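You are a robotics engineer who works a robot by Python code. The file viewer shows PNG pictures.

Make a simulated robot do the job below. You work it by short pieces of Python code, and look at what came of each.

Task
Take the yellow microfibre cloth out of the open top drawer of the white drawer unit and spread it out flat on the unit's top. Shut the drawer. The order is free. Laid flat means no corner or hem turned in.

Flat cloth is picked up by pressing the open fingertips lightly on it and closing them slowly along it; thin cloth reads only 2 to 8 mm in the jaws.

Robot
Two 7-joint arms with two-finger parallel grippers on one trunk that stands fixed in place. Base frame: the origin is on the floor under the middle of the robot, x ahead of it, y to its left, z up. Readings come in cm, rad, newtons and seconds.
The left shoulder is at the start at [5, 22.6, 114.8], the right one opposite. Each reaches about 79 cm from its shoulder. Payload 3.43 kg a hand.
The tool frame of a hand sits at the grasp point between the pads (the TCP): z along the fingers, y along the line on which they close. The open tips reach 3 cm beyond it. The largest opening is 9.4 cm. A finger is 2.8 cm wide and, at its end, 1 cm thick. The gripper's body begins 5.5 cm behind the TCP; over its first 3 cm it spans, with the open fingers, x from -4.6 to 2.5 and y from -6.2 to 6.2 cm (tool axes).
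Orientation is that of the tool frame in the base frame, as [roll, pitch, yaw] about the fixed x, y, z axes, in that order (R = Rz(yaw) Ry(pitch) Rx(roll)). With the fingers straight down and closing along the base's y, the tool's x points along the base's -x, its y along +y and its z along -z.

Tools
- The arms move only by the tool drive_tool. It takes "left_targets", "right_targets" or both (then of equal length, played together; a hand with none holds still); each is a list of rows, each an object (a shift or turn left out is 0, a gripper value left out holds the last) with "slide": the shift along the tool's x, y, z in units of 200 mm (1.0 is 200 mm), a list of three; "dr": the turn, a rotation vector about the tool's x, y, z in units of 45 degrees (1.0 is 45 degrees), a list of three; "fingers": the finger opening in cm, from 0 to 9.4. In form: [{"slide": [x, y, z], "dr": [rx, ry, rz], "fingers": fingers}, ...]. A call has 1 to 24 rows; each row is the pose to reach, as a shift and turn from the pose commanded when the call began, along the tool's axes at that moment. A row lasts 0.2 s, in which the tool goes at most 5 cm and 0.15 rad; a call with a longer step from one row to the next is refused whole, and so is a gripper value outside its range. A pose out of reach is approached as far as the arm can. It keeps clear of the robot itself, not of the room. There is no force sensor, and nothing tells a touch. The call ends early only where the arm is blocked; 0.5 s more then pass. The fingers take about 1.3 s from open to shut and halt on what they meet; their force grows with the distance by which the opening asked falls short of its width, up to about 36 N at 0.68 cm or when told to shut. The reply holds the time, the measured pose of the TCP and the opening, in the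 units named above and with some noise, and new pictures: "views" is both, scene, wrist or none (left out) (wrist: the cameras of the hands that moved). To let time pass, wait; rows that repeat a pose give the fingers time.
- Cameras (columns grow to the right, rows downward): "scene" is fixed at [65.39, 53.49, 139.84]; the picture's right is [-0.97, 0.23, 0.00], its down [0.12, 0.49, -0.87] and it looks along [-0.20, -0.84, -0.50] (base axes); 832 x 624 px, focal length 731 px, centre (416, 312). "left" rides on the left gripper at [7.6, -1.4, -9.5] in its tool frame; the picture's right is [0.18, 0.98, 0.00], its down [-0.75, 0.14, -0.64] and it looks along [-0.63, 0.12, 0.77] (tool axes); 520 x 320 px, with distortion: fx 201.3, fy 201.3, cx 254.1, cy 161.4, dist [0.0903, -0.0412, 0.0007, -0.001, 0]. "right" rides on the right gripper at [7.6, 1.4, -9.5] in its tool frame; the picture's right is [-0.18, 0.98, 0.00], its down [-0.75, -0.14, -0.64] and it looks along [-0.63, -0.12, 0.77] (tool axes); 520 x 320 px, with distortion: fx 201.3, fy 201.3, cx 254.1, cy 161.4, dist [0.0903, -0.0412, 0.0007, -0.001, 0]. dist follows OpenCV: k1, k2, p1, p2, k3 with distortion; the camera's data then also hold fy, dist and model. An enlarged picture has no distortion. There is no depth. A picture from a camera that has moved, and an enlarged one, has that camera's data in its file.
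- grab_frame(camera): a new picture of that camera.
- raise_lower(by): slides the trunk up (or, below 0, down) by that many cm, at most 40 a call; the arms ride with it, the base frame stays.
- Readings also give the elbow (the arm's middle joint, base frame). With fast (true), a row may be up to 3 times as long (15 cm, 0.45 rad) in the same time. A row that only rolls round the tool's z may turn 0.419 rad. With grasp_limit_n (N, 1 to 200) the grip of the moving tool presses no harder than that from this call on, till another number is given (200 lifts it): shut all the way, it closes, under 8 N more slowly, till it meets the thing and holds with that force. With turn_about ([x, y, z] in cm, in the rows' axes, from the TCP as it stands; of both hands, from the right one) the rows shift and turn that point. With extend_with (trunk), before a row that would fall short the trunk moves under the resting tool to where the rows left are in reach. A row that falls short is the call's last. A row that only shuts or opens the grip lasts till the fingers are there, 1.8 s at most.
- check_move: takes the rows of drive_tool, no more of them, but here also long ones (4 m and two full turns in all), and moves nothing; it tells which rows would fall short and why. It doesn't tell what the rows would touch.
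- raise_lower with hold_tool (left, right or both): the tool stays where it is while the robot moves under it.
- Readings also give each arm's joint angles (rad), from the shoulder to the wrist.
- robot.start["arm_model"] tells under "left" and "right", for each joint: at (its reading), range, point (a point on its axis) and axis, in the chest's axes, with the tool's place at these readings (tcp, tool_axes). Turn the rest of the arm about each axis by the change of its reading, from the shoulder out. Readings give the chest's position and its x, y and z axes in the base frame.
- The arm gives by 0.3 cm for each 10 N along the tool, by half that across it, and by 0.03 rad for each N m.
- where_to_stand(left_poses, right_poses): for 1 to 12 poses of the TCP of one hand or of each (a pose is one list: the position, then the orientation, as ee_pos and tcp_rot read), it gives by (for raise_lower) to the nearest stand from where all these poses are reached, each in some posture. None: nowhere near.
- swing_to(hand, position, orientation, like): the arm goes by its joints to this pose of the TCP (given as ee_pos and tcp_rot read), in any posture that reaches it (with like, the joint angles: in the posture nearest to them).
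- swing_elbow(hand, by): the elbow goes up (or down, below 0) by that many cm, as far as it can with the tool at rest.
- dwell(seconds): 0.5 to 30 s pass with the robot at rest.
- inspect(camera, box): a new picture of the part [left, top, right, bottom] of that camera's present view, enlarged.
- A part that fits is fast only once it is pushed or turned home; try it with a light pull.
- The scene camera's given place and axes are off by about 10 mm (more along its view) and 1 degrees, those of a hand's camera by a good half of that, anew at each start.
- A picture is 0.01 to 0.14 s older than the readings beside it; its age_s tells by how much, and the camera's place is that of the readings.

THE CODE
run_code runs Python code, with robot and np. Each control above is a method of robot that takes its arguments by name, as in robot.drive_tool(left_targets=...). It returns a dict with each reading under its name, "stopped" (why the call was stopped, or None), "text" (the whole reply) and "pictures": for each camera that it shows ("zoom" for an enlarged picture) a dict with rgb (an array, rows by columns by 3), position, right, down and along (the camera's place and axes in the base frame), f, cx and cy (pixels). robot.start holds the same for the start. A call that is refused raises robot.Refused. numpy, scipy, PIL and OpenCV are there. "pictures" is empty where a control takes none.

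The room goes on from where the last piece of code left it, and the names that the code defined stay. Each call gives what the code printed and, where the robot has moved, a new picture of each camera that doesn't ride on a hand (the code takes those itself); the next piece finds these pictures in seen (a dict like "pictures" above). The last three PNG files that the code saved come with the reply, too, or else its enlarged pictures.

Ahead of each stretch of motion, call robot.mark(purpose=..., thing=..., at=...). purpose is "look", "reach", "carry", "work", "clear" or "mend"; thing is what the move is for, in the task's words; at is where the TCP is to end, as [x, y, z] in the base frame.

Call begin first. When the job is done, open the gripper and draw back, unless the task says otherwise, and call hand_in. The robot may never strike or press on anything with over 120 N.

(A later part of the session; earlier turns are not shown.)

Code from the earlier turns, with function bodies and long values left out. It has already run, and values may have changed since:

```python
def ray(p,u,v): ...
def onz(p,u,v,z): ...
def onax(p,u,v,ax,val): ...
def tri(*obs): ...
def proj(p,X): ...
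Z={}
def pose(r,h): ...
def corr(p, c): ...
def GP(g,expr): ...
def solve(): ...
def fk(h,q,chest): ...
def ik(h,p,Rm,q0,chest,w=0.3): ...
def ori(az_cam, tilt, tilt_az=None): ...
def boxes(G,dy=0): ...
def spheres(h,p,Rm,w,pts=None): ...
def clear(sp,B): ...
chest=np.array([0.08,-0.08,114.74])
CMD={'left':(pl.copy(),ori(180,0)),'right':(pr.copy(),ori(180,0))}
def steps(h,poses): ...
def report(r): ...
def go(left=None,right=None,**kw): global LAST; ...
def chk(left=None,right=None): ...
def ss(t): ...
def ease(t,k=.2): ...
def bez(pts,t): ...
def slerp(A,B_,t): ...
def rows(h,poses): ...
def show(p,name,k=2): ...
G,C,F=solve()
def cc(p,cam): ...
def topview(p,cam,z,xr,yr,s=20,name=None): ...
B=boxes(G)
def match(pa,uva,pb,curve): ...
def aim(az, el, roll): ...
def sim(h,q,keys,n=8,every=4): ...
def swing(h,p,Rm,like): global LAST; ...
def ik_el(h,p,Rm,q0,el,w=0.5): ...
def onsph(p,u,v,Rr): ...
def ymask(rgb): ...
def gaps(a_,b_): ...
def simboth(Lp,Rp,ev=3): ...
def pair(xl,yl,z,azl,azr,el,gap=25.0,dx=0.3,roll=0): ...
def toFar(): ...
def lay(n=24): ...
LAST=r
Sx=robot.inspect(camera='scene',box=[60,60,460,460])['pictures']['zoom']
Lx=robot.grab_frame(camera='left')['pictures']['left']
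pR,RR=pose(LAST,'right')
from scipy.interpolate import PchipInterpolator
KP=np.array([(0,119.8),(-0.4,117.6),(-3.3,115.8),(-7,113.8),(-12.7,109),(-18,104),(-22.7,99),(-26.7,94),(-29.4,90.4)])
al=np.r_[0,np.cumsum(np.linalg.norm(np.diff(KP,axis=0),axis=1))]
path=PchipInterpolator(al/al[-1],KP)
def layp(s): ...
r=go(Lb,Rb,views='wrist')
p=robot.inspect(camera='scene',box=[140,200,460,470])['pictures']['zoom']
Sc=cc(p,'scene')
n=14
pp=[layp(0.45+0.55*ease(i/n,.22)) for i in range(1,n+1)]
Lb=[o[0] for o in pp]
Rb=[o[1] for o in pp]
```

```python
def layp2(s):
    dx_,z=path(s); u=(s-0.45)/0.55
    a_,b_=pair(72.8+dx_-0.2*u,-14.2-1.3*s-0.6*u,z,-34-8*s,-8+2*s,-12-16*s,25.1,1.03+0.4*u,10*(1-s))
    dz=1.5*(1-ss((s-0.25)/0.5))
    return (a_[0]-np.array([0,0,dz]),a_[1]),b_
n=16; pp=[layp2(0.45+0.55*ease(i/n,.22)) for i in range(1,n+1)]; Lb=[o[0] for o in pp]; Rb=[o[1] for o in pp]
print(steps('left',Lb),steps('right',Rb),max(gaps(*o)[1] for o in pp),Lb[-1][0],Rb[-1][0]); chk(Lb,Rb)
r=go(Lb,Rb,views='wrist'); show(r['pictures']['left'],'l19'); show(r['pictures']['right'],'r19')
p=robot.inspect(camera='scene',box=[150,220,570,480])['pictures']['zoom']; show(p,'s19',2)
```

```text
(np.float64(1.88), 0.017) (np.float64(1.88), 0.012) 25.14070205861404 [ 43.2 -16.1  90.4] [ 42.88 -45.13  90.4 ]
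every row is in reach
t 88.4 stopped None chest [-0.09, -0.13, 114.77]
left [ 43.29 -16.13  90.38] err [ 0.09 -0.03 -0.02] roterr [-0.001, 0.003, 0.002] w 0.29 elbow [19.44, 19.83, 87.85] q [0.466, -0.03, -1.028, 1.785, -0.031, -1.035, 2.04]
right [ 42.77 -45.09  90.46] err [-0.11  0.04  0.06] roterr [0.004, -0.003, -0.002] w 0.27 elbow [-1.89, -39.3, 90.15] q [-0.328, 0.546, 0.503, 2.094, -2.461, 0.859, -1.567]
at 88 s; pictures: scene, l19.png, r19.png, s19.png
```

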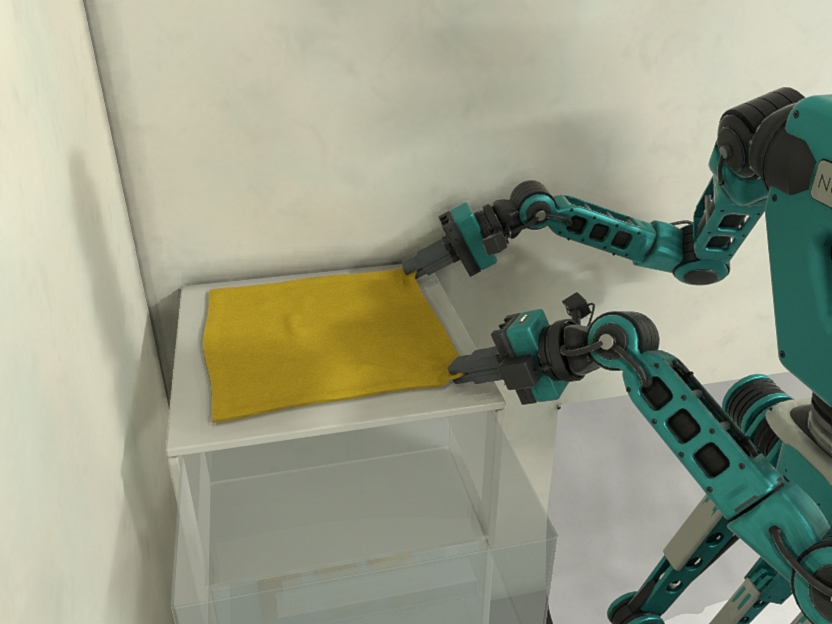

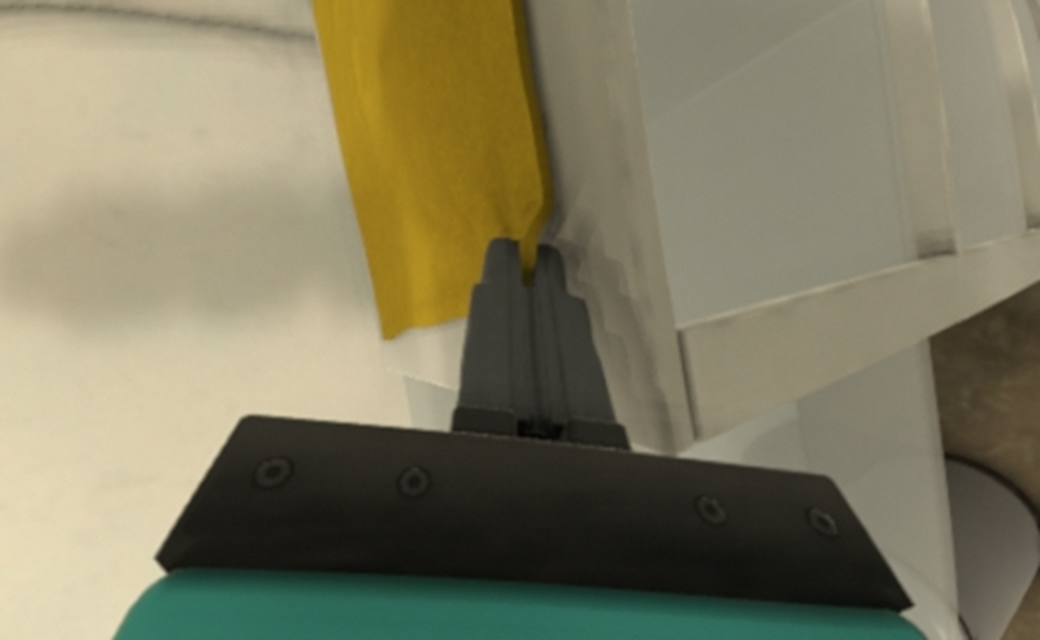

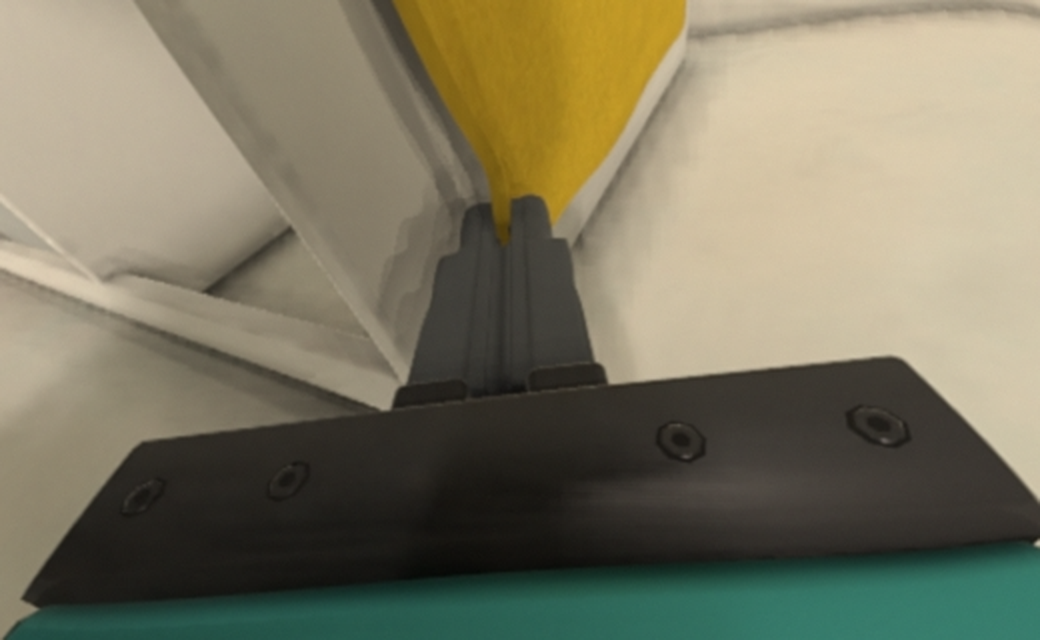

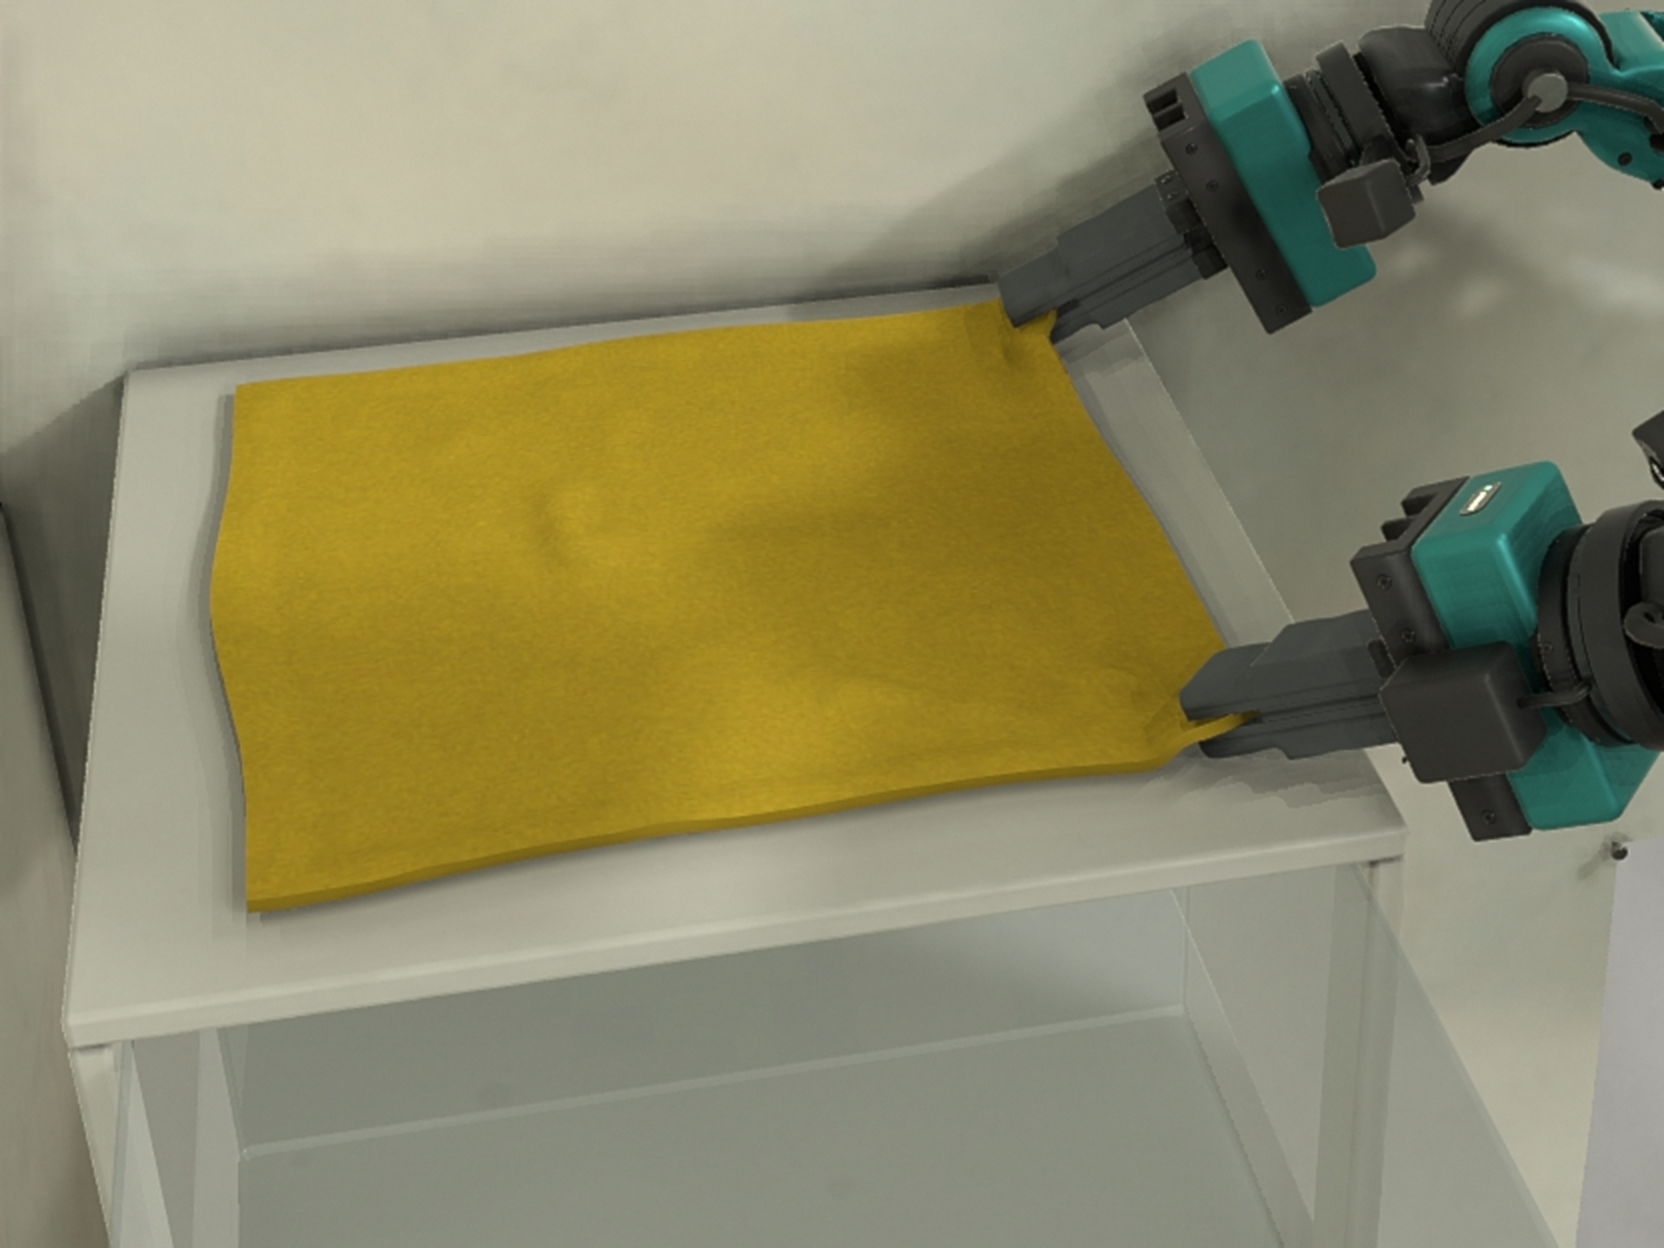

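```python
robot.mark(purpose='clear',thing='yellow microfibre cloth',at=[38.2,-11.6,92.2])
def outrows(h,back):
    p0,R0=CMD[h]; f_=R0[:,2].copy(); f_[2]=0; f_/=np.linalg.norm(f_); up=np.array([0,0,1.])
    out=[(p0+0.3*up,R0,1.0),(p0+0.5*up,R0,1.7),(p0+0.55*up,R0,1.7),(p0+0.56*up-0.05*f_,R0,1.7)]
    for i in range(1,10):
        s=ss(i/9); out.append((p0+0.55*up-back*s*f_+1.2*ss((s-.5)*2)*up,R0,1.7))
    return out
Lp,Rp=outrows('left',6.8),outrows('right',7.0); chk(Lp,Rp)
r=go(Lp,Rp,views='wrist'); show(r['pictures']['left'],'l20'); show(r['pictures']['right'],'r20')
p=robot.inspect(camera='scene',box=[150,220,570,480])['pictures']['zoom']; show(p,'s20',2)
D=cc(Z['d'],'scene'); Kc=cc(Z['k'],'left')
print('handle near end: top inner',tri((D,177,228),(Kc,803/3,583/3)),'top outer',tri((D,221,360),(Kc,762/3,628/3)),'bottom outer',tri((D,218,456),(Kc,756/3,658/3)))
print('far end top outer',tri((cc(Z['a'],'scene'),243,612),(Kc,368/3,349/3)))
```

```text
every row is in reach
t 91.3 stopped None chest [-0.08, -0.15, 114.72]
left [ 38.06 -11.44  92.14] err [-0.09  0.11 -0.01] roterr [-0.002, 0.002, -0.0] w 1.68 elbow [16.99, 23.77, 86.61] q [0.367, 0.101, -1.044, 2.082, -0.058, -1.169, 2.046]
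right [ 35.82 -44.47  92.24] err [-0.1  -0.07  0.09] roterr [0.004, -0.003, -0.002] w 1.68 elbow [-8.13, -37.56, 91.76] q [-0.579, 0.466, 0.7, 2.299, -2.342, 0.862, -1.611]
handle near end: top inner (array([50.89,  8.05, 85.93]), [0.02, 0.02]) top outer (array([50.94, 10.52, 85.82]), [0.02, 0.02]) bottom outer (array([50.92, 10.56, 83.69]), [0.04, 0.04])
far end top outer (array([68.9 , 10.59, 85.94]), [0.02, 0.02])
at 91 s; pictures: scene, l20.png, r20.png, s20.png
```

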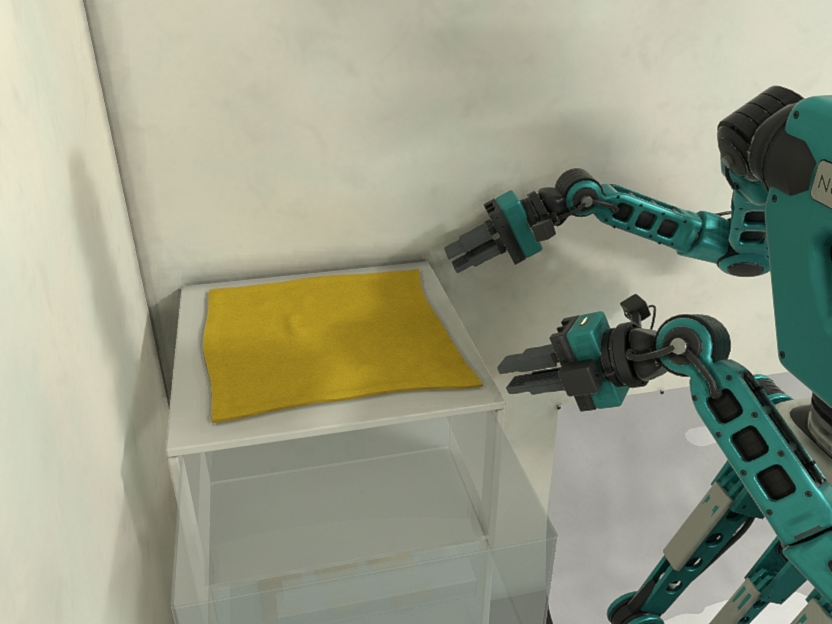

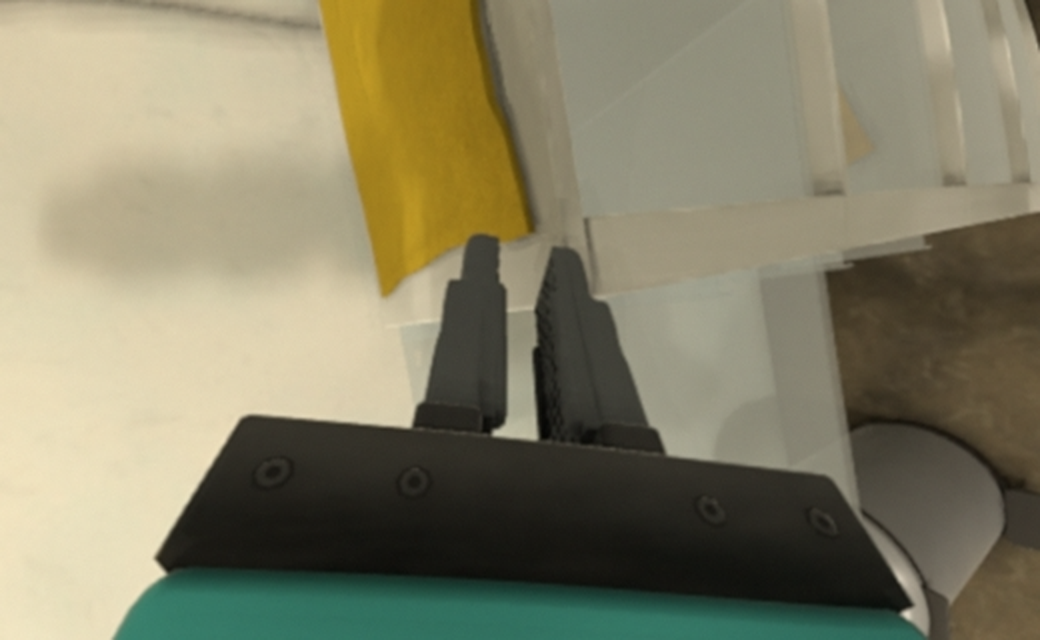

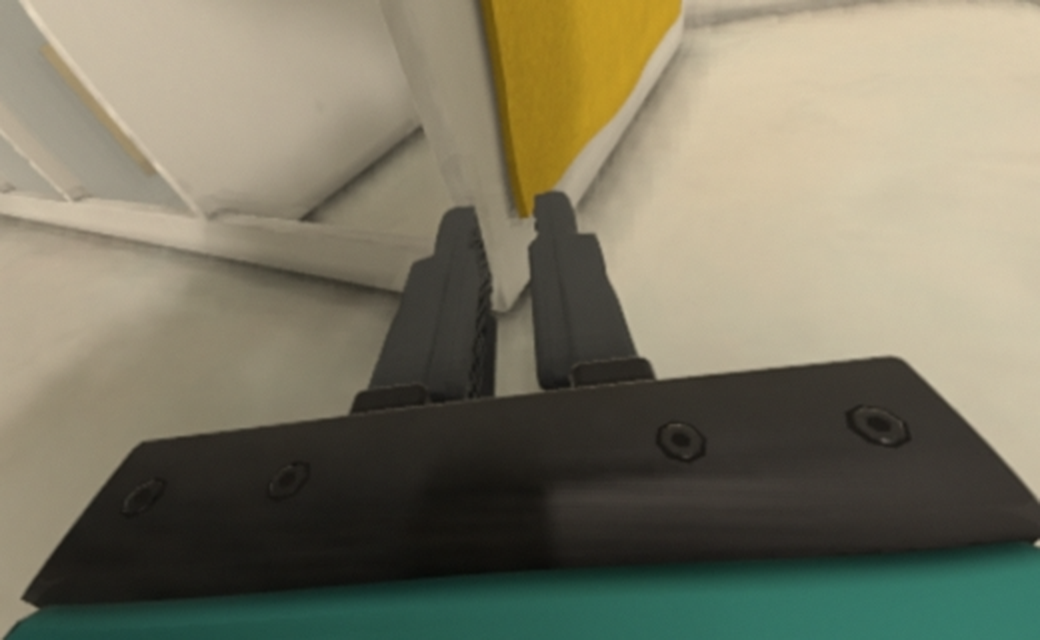

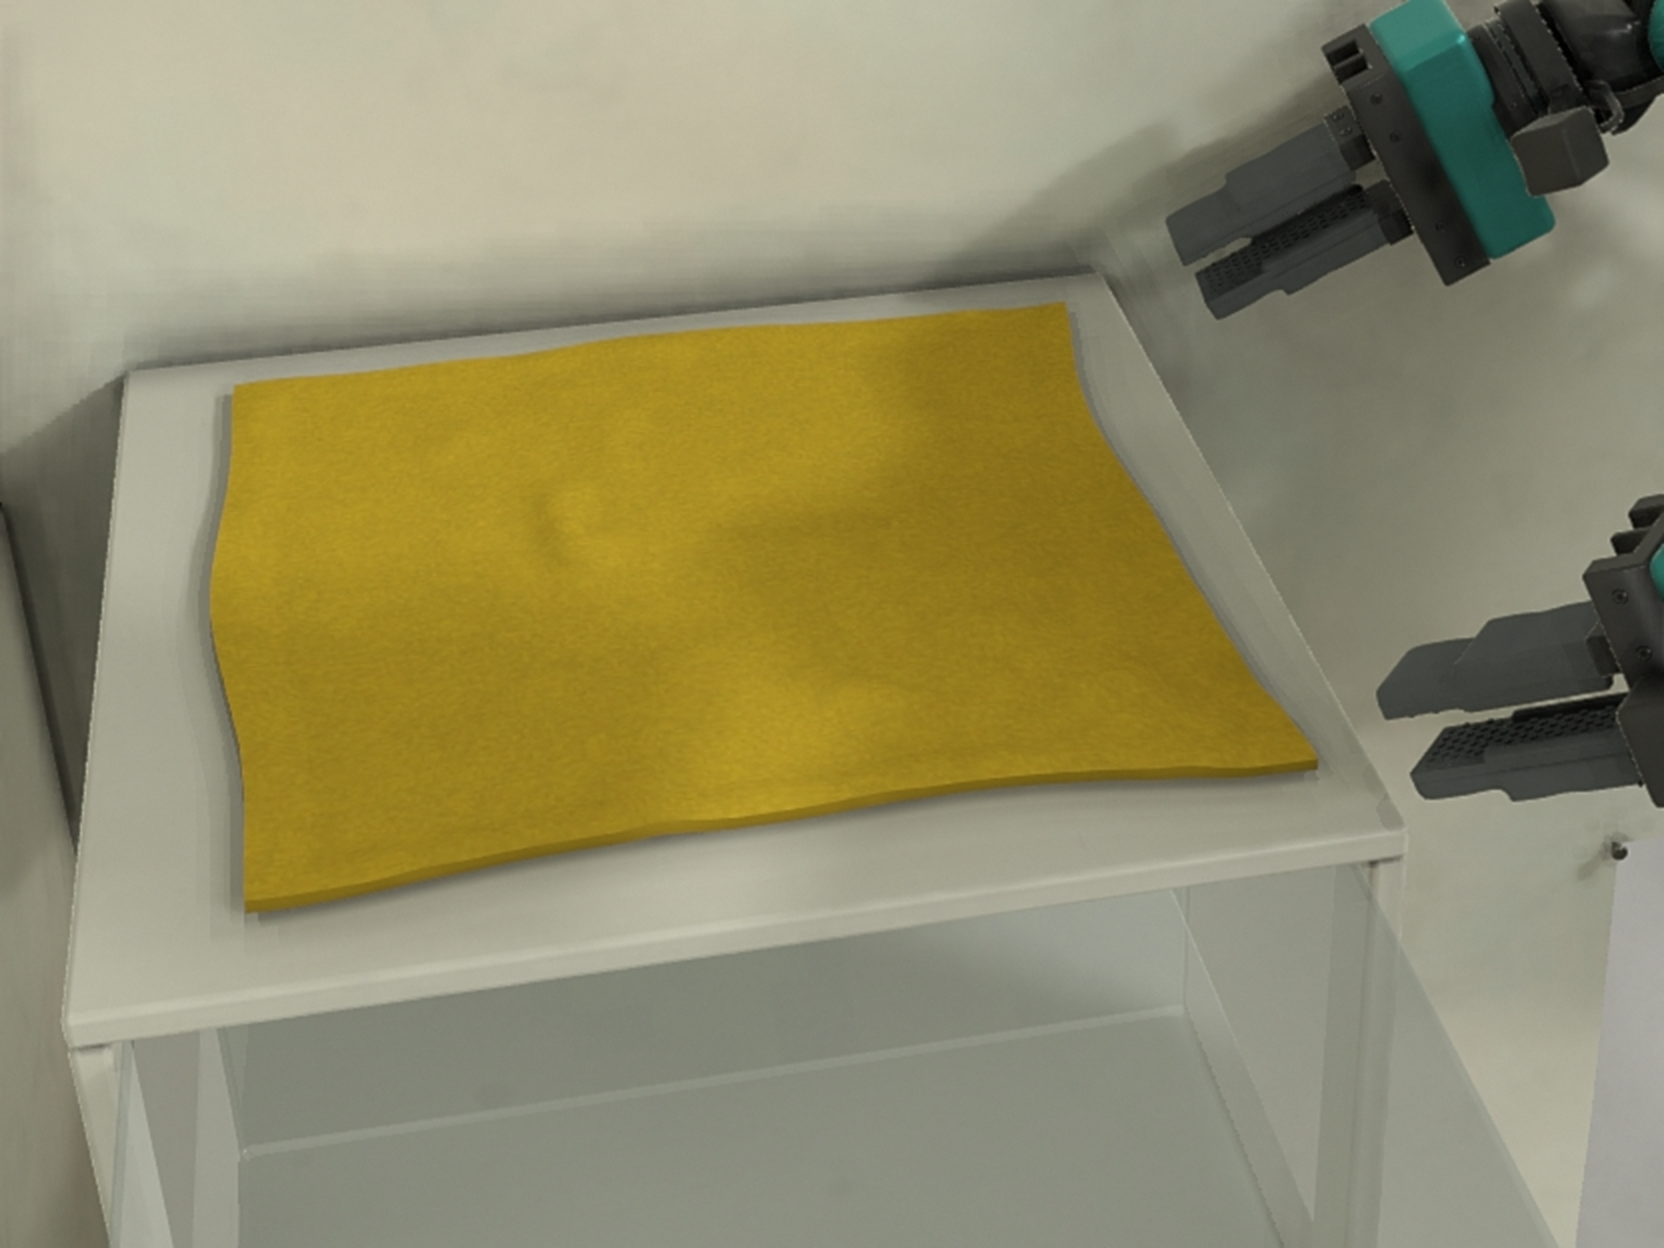

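```python
I=cc(Z['i'],'right'); print('closed handles, near outer end',onax(I,838/2,427/2,0,50.9),onax(I,797/2,292/2,0,50.9))
RP=aim(-65,-15,270); pP=np.array([57.5,15.5,84.6])
p0,R0=CMD['left']; q0_,Q0=CMD['right']; n=18; Lp=[];Rp=[]
for i in range(1,n+1):
    s=ease(i/n,.25)
    Lp.append((bez([p0,(41,2,98),(55,22,96),(57.5,19,85),pP],s),slerp(R0,RP,s),max(0,1.7-0.45*i)))
    s=ss(i/9); Rp.append((q0_+np.array([-3.5,1.0,2.0])*s,aim(-6,-28+10*s,90),min(9.4,1.7+max(0,i-3)*1.3)))
push=[(pP+np.array([0,-21.5,0])*t,RP) for t in(.33,.66,1)]
print(steps('left',Lp),steps('right',Rp)); chk(Lp+push,Rp+[Rp[-1]]*3)
B['handle']=([50.9,7.9,83.7],[68.9,10.6,85.9])
qa_=np.array(LAST['left_joint angles']); qb_=np.array(LAST['right_joint angles'])
for i,(a_,b_) in enumerate(zip(Lp,Rp)):
    qa_,e1=ik('left',a_[0],a_[1],qa_,chest); qb_,e2=ik('right',b_[0],b_[1],qb_,chest)
    print(i,a_[0],qa_,clear(spheres('left',a_[0],a_[1],a_[2],fk('left',qa_,chest)[2]),B)[0],qb_[3:5],clear(spheres('right',b_[0],b_[1],b_[2],fk('right',qb_,chest)[2]),B)[0])
for a_ in push:
    qa_,e1=ik('left',a_[0],a_[1],qa_,chest); dy=a_[0][1]-13.85; B2=boxes(G,dy); print(a_[0],qa_,clear(spheres('left',a_[0],a_[1],0,fk('left',qa_,chest)[2]),B2)[:4])
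```

```text
closed handles, near outer end [50.9  -9.23 41.01] [50.9  -9.29 19.35]
(np.float64(4.64), 0.034) (np.float64(0.69), 0.029)
every row is in reach
0 [ 38.25 -11.1   92.34] [ 0.37  0.12 -1.04  2.1  -0.04 -1.17  2.04] (('tip', 'top'), 2.1) [ 2.3  -2.34] (('box', 'wallY'), 3.1)
1 [38.59 -9.73 92.87] [ 0.38  0.16 -1.01  2.13  0.   -1.16  2.03] (('tip', 'top'), 3.1) [ 2.31 -2.33] (('box', 'wallY'), 3.2)
2 [39.32 -7.37 93.62] [ 0.39  0.24 -0.96  2.18  0.1  -1.14  2.  ] (('tip', 'top'), 4.5) [ 2.33 -2.32] (('box', 'wallY'), 3.4)
3 [40.61 -3.99 94.41] [ 0.42  0.36 -0.89  2.23  0.24 -1.08  1.97] (('tip', 'near'), 5.9) [ 2.34 -2.3 ] (('box', 'wallY'), 3.5)
4 [42.54  0.19 94.96] [ 0.44  0.52 -0.81  2.23  0.44 -0.97  1.91] (('tip', 'near'), 6.5) [ 2.36 -2.28] (('box', 'wallY'), 3.7)
5 [44.72  4.28 95.04] [ 0.47  0.67 -0.75  2.19  0.65 -0.82  1.81] (('tip', 'near'), 7.2) [ 2.37 -2.25] (('box', 'wallY'), 3.9)
6 [46.98  7.98 94.67] [ 0.5   0.8  -0.74  2.1   0.89 -0.66  1.64] (('tip', 'front'), 6.2) [ 2.38 -2.23] (('box', 'wallY'), 4.0)
7 [49.18 11.16 93.9 ] [ 0.53  0.87 -0.75  1.98  1.18 -0.56  1.38] (('tip', 'front'), 5.6) [ 2.39 -2.21] (('box', 'wallY'), 4.1)
8 [51.23 13.75 92.8 ] [ 0.51  0.86 -0.69  1.85  1.47 -0.56  1.05] (('tip', 'handle'), 5.0) [ 2.39 -2.21] (('box', 'wallY'), 4.2)
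9 [53.04 15.67 91.44] [ 0.49  0.81 -0.62  1.72  1.67 -0.63  0.78] (('tip', 'handle'), 4.4) [ 2.39 -2.21] (('box', 'wallY'), 4.2)
10 [54.56 16.93 89.94] [ 0.49  0.75 -0.57  1.58  1.79 -0.71  0.58] (('tip', 'handle'), 4.2) [ 2.39 -2.21] (('box', 'wallY'), 4.2)
11 [55.76 17.54 88.4 ] [ 0.5   0.69 -0.54  1.46  1.86 -0.78  0.43] (('tip', 'handle'), 4.2) [ 2.39 -2.21] (('box', 'wallY'), 4.2)
12 [56.63 17.56 86.94] [ 0.51  0.63 -0.52  1.35  1.9  -0.84  0.31] (('tip', 'handle'), 3.8) [ 2.39 -2.21] (('box', 'wallY'), 4.2)
13 [57.17 17.1  85.74] [ 0.53  0.58 -0.51  1.26  1.93 -0.89  0.22] (('tip', 'handle'), 3.2) [ 2.39 -2.21] (('box', 'wallY'), 4.2)
14 [57.4  16.49 85.04] [ 0.54  0.55 -0.51  1.21  1.95 -0.92  0.17] (('tip', 'handle'), 2.6) [ 2.39 -2.21] (('box', 'wallY'), 4.2)
15 [57.48 15.95 84.72] [ 0.55  0.53 -0.51  1.18  1.96 -0.93  0.14] (('tip', 'handle'), 2.1) [ 2.39 -2.21] (('box', 'wallY'), 4.2)
16 [57.5  15.61 84.62] [ 0.56  0.52 -0.51  1.16  1.96 -0.94  0.12] (('tip', 'handle'), 1.7) [ 2.39 -2.21] (('box', 'wallY'), 4.2)
17 [57.5 15.5 84.6] [ 0.56  0.51 -0.51  1.16  1.96 -0.95  0.12] (('tip', 'handle'), 1.6) [ 2.39 -2.21] (('box', 'wallY'), 4.2)
[57.5  8.4 84.6] [ 0.57  0.42 -0.6   1.22  1.86 -0.81  0.22] [(('tip', 'front'), 2.7), (('fing', 'front'), 5.8), (('cam', 'front'), 9.0), (('body', 'front'), 9.6)]
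[57.5   1.31 84.6 ] [ 0.61  0.31 -0.69  1.21  1.76 -0.7   0.31] [(('tip', 'front'), 2.7), (('fing', 'front'), 5.8), (('cam', 'front'), 9.0), (('body', 'front'), 9.6)]
[57.5 -6.  84.6] [ 0.66  0.16 -0.77  1.13  1.66 -0.59  0.37] [(('tip', 'front'), 2.7), (('tip', 'top'), 3.1), (('fing', 'top'), 5.8), (('fing', 'front'), 5.8)]
at 91 s; pictures: scene
```

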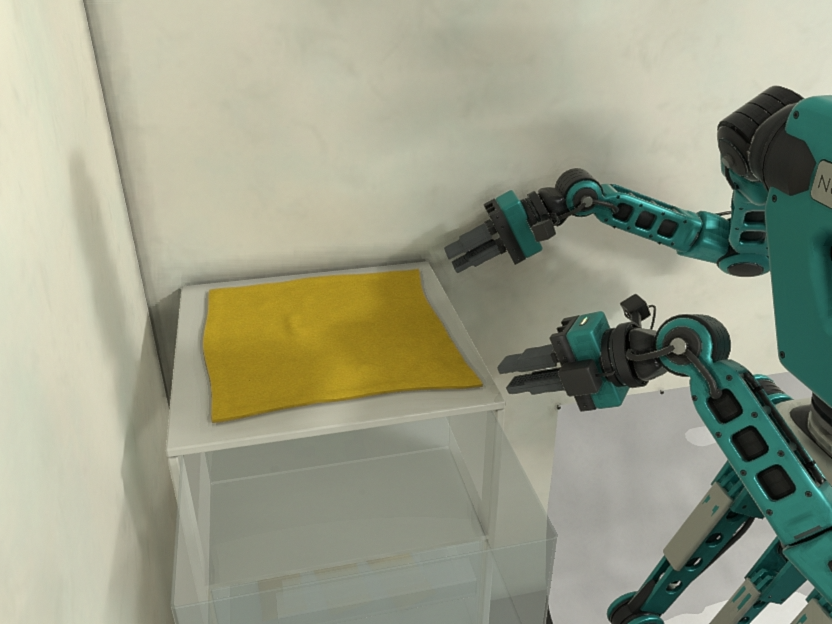

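```python
robot.mark(purpose='reach',thing='top drawer',at=[57.5,15.5,84.6])
r=go(Lp,Rp,views='wrist'); show(r['pictures']['left'],'l21')
```

```text
t 95.2 stopped None chest [-0.08, -0.14, 114.77]
left [57.53 15.3  84.58] err [ 0.03 -0.2  -0.02] roterr [0.002, -0.001, -0.003] w 0.0 elbow [21.23, 37.58, 93.73] q [0.593, 0.553, -0.609, 1.157, 2.058, -0.899, 0.089]
right [ 32.38 -43.39  94.06] err [-0.04  0.01 -0.09] roterr [0.002, -0.002, -0.003] w 9.38 elbow [-13.35, -33.66, 93.11] q [-0.749, 0.333, 0.771, 2.386, -2.206, 0.613, -1.766]
at 95 s; pictures: scene, l21.png
```

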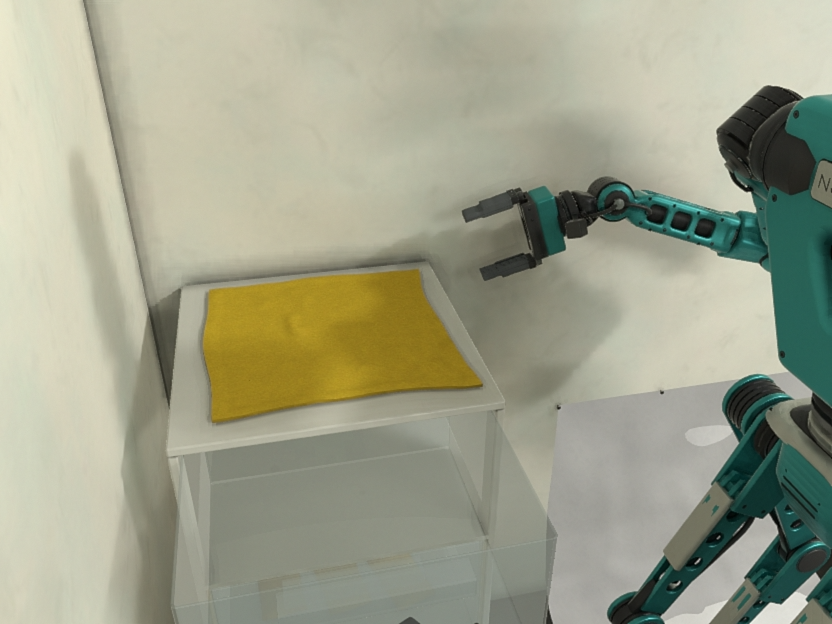

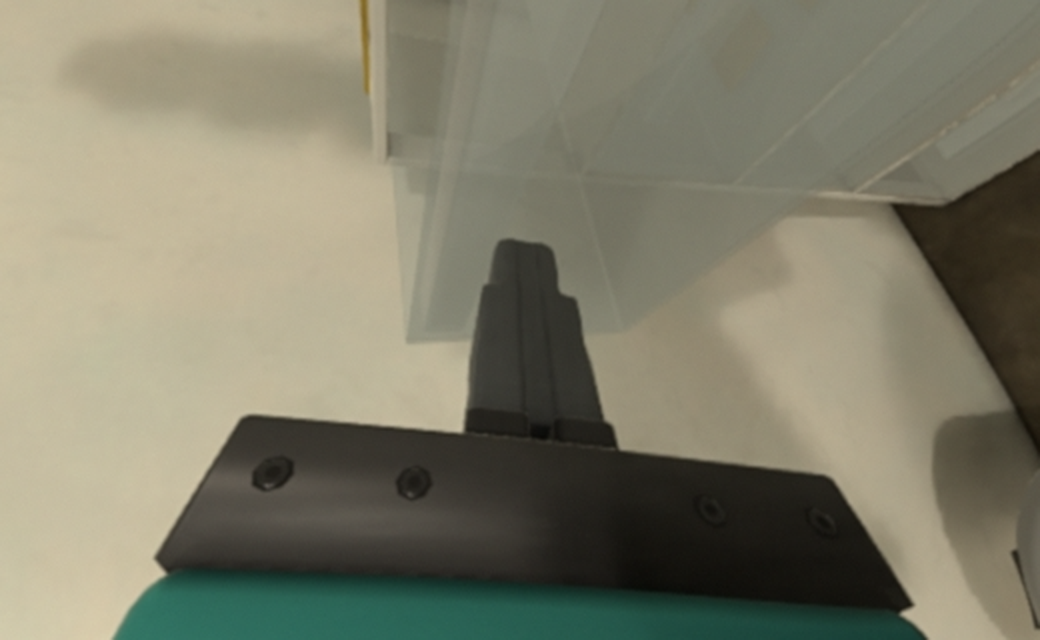

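```python
robot.mark(purpose='work',thing='top drawer',at=[57.5,-6.0,85.0])
p0=CMD['left'][0]; n=22; Lp=[]
for i in range(1,n+1):
    s=ss(i/n); Lp.append((np.array([57.5,p0[1]+(-5.2-p0[1])*s,84.6+0.4*ss(i/3)]),RP))
r=go(left=Lp,views='wrist'); show(r['pictures']['left'],'l22')
p=robot.inspect(camera='scene',box=[150,360,560,624])['pictures']['zoom']; show(p,'s22',2)
```

```text
t 99.9 stopped None chest [-0.09, -0.13, 114.75]
left [57.42 -5.12 84.96] err [-0.08  0.08 -0.04] roterr [0.004, 0.001, -0.003] w 0.0 elbow [25.39, 27.77, 92.6] q [0.71, 0.229, -0.881, 1.15, 1.784, -0.539, 0.367]
right [ 32.36 -43.35  94.1 ] err [-0.06  0.05 -0.05] roterr [0.002, -0.002, -0.003] w 9.38 elbow [-13.32, -33.64, 93.12] q [-0.749, 0.333, 0.771, 2.388, -2.206, 0.614, -1.766]
at 100 s; pictures: scene, l22.png, s22.png
```

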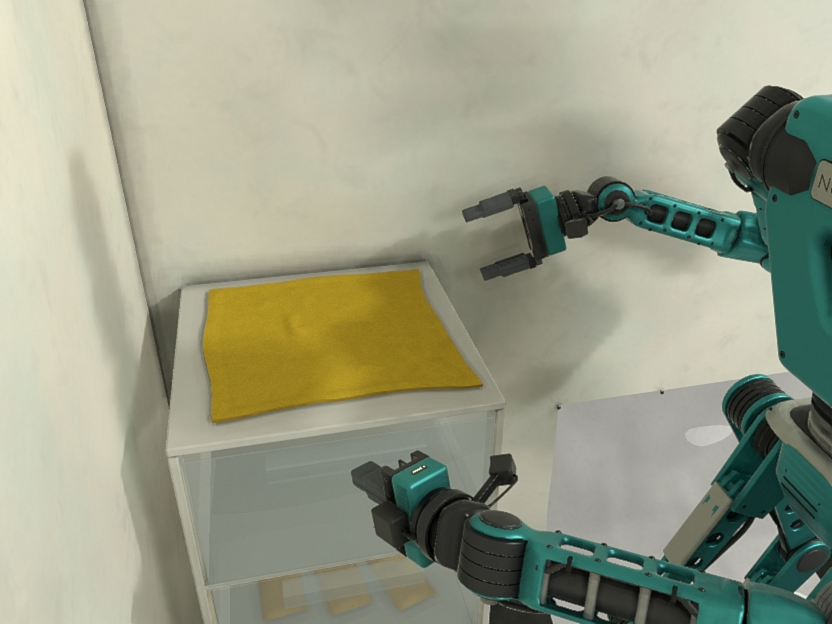

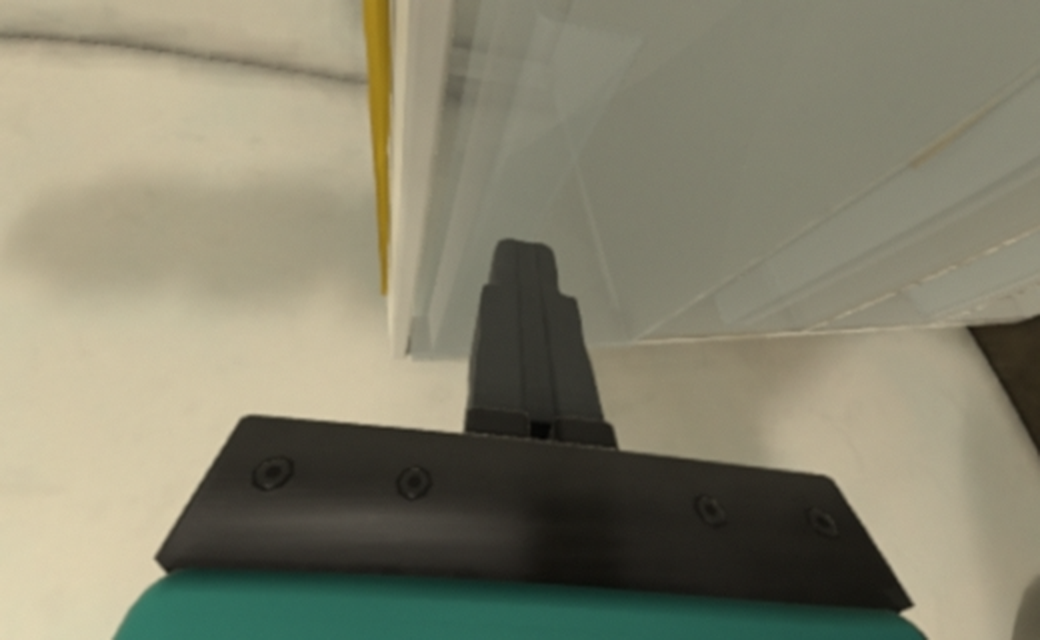

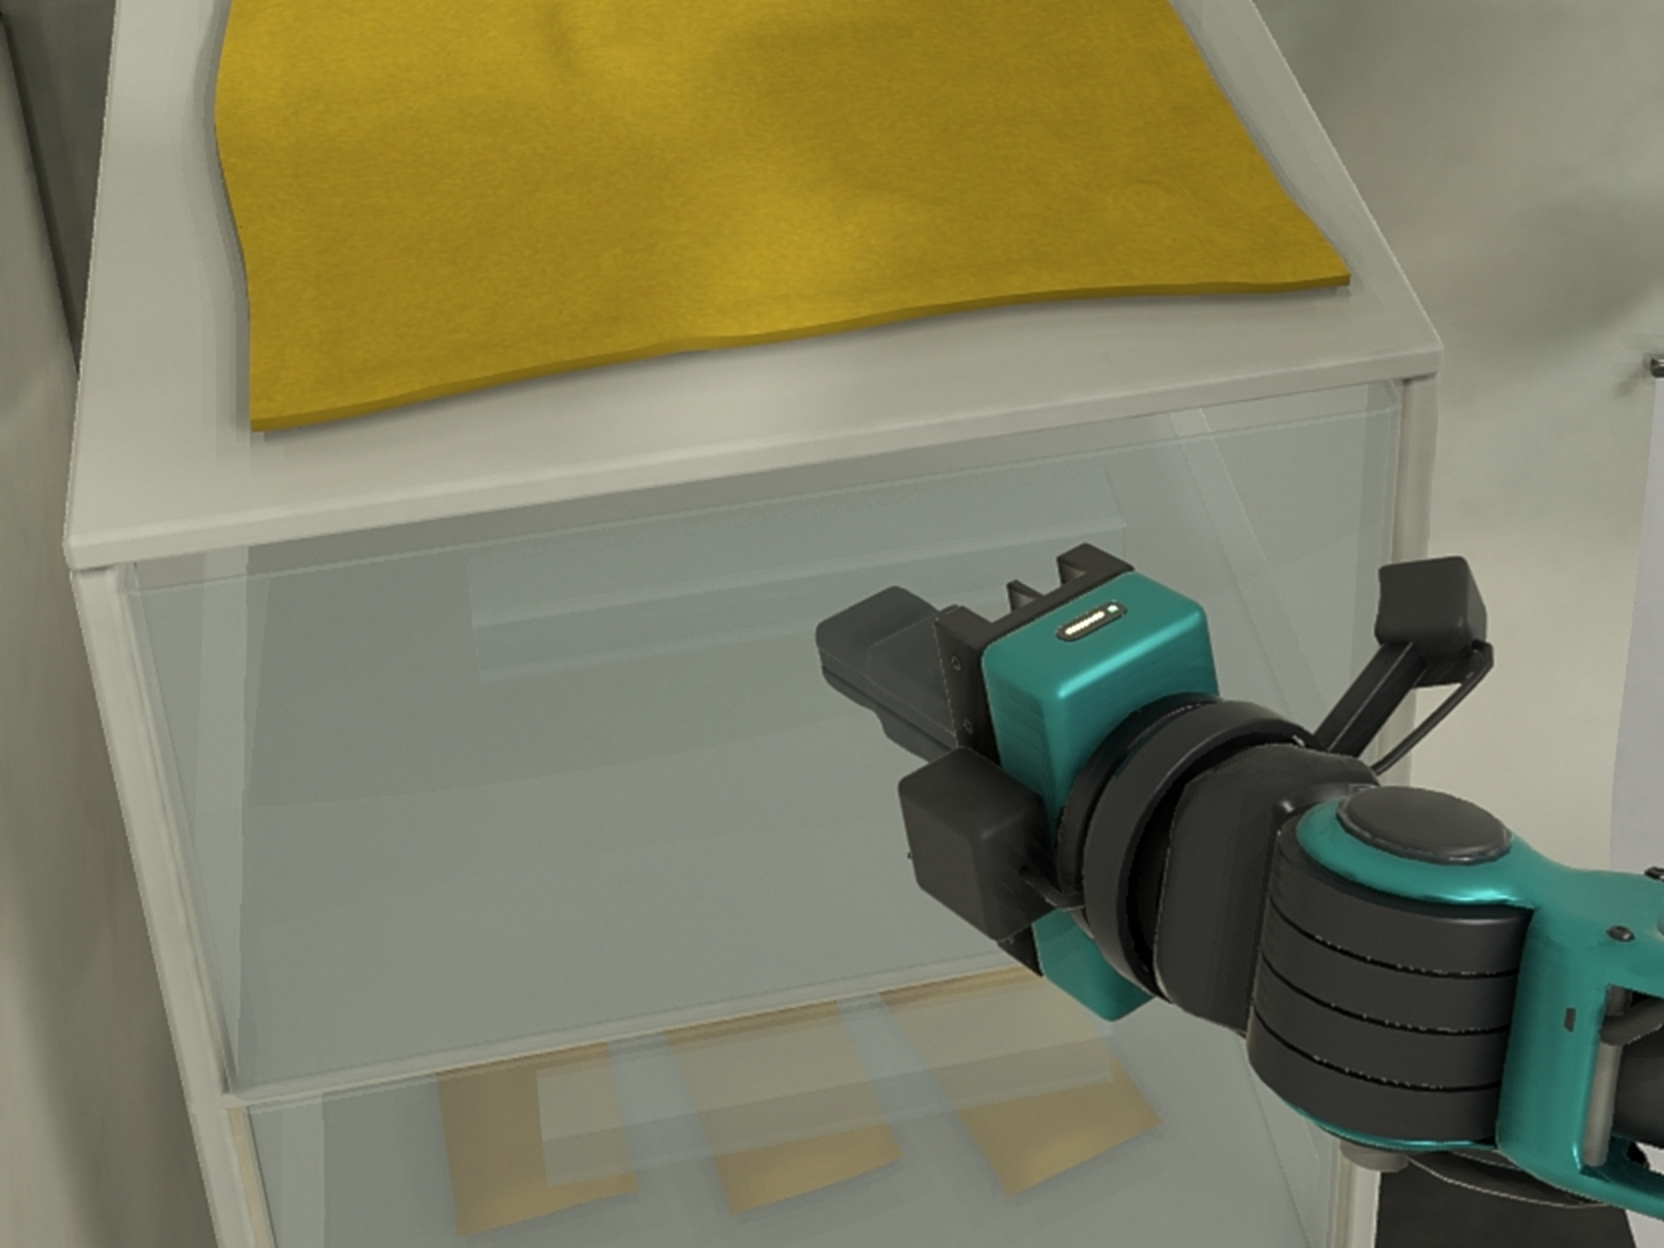

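```python
Sc=cc(p,'scene'); print('front top corners',onz(Sc,1397/2,408/2,86.42),onz(Sc,127/2,596/2,86.42),'handle',onz(Sc,1125/2,523/2,85.85),'2nd handle',onax(Sc,543/2,1142/2,0,68.9),onz(Sc,543/2,1142/2,85.85-21.5))
p0=CMD['left'][0]
Lp=[(np.array([57.5,p0[1]+(-6.4-p0[1])*ss(i/5),85.0]),RP) for i in range(1,6)]
r=go(left=Lp)
p=robot.inspect(camera='scene',box=[150,360,560,624])['pictures']['zoom']; show(p,'s23',2)
```

```text
front top corners [ 42.17 -11.01  86.42] [ 77.82 -11.01  86.42] handle [50.94 -8.51 85.85] 2nd handle [68.9  -9.42 64.  ] [68.89 -9.13 64.35]
t 101.1 stopped None chest [-0.1, -0.09, 114.76]
left [57.35 -6.02 85.  ] err [-0.15  0.38  0.  ] roterr [0.003, -0.001, 0.0] w 0.0 elbow [25.71, 27.45, 92.57] q [0.716, 0.208, -0.89, 1.136, 1.77, -0.527, 0.377]
right [ 32.36 -43.31  94.17] err [-0.06  0.09  0.02] roterr [0.002, -0.002, -0.003] w 9.38 elbow [-13.32, -33.64, 93.12] q [-0.749, 0.333, 0.771, 2.388, -2.206, 0.614, -1.766]
at 101 s; pictures: scene, s23.png
```

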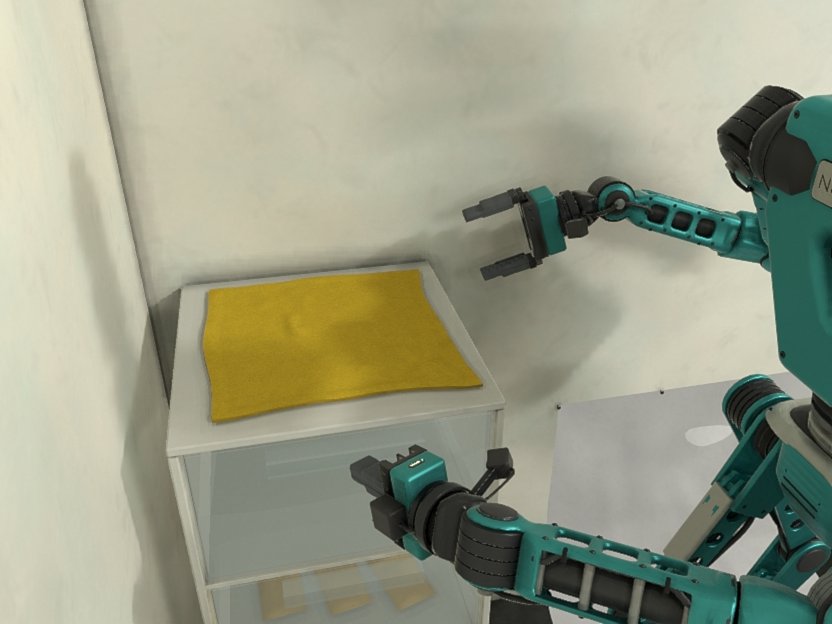

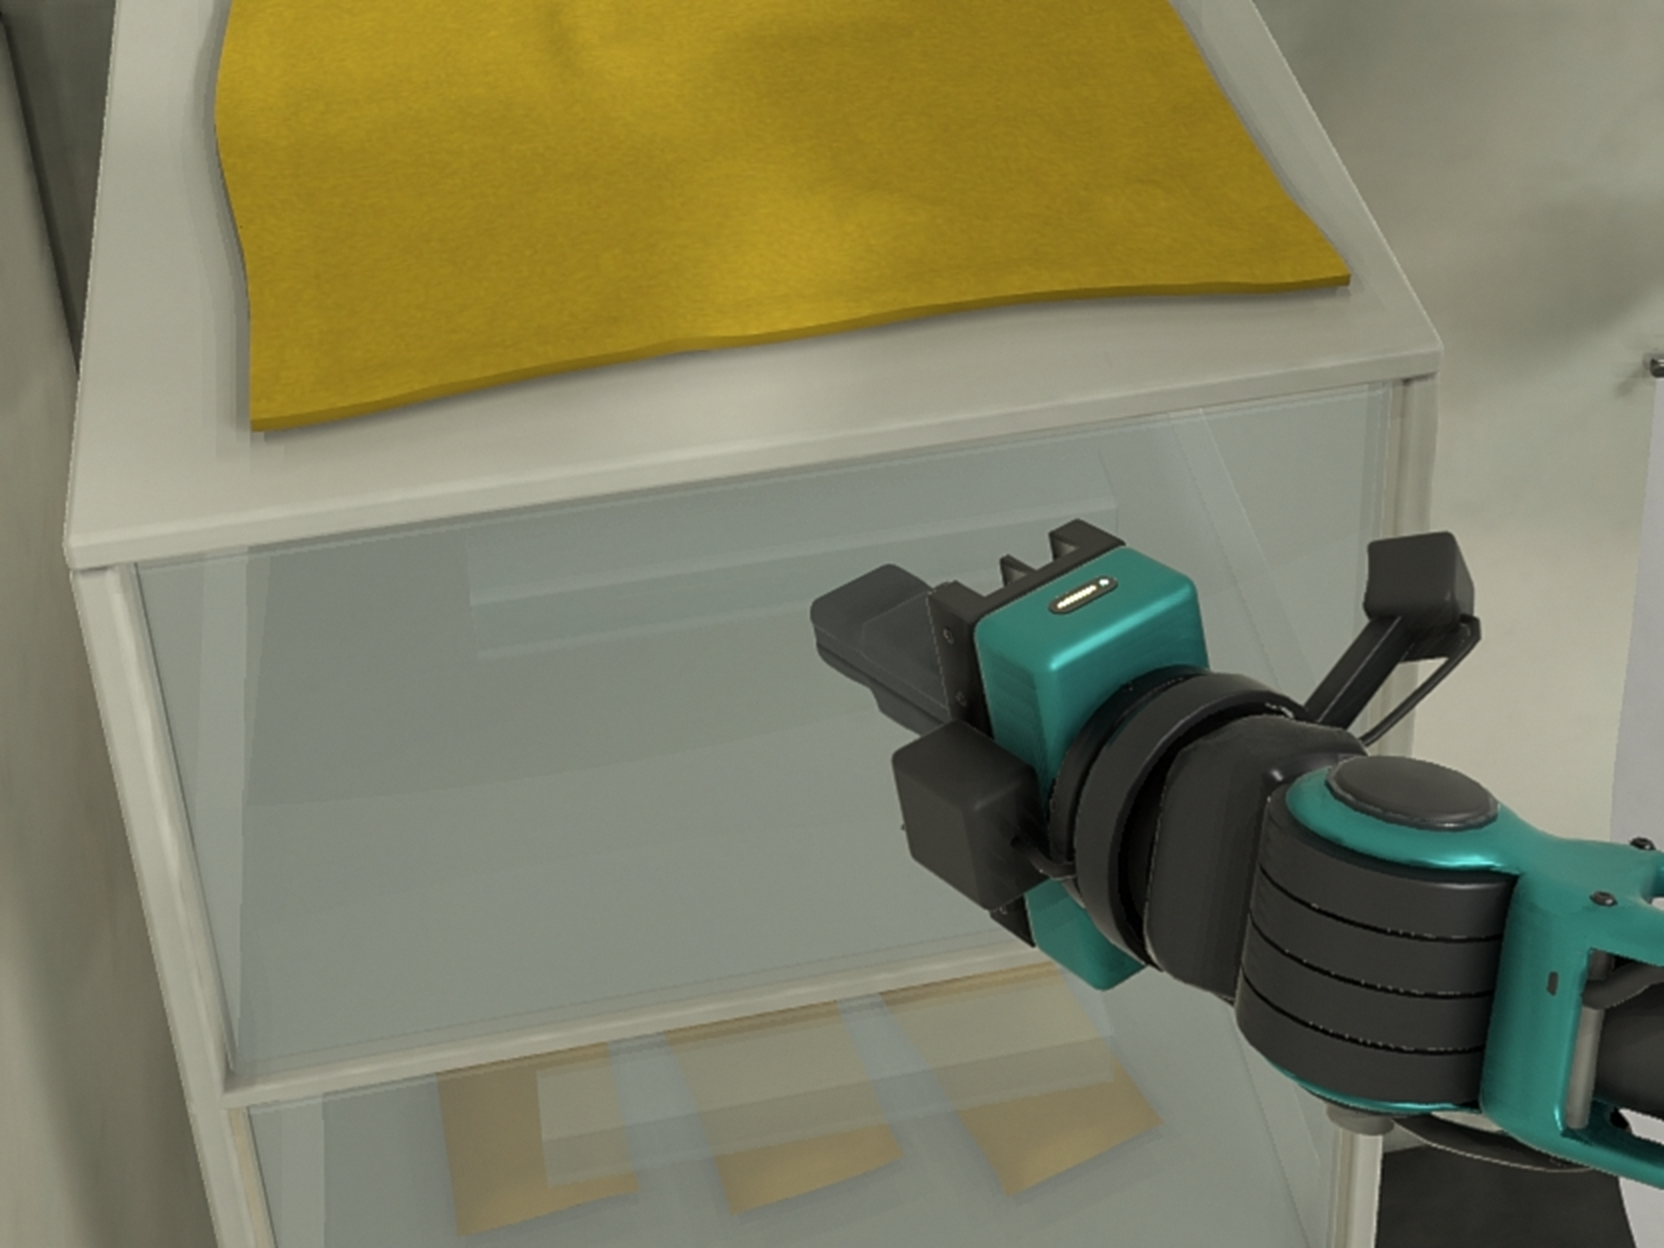

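```python
robot.mark(purpose='clear',thing='top drawer',at=[48,10,92])
p0=CMD['left'][0]; n=11
Lp=[(bez([p0,(56,2,85.5),(48,10,92)],ss(i/n)),RP,min(9.4,max(0,i-3)*1.5)) for i in range(1,n+1)]
r=go(left=Lp,views='wrist'); show(r['pictures']['left'],'l24')
p=robot.inspect(camera='scene',box=[110,230,600,624])['pictures']['zoom']; show(p,'s24',2)
tv=robot.inspect(camera='scene',box=[150,220,570,480])['pictures']['zoom']; topview(tv,'scene',87.9,(37,82),(-54,-9),20,'tv')
```

```text
t 103.7 stopped None chest [-0.08, -0.14, 114.74]
left [47.93 10.01 92.05] err [-0.07  0.01  0.05] roterr [0.001, 0.001, 0.002] w 9.4 elbow [16.62, 44.13, 96.74] q [0.508, 0.843, -0.775, 1.833, 1.873, -0.527, 0.59]
right [ 32.37 -43.35  94.13] err [-0.05  0.05 -0.02] roterr [0.002, -0.002, -0.003] w 9.38 elbow [-13.32, -33.64, 93.12] q [-0.749, 0.333, 0.771, 2.388, -2.206, 0.614, -1.765]
at 104 s; pictures: scene, l24.png, s24.png, tv.png
```

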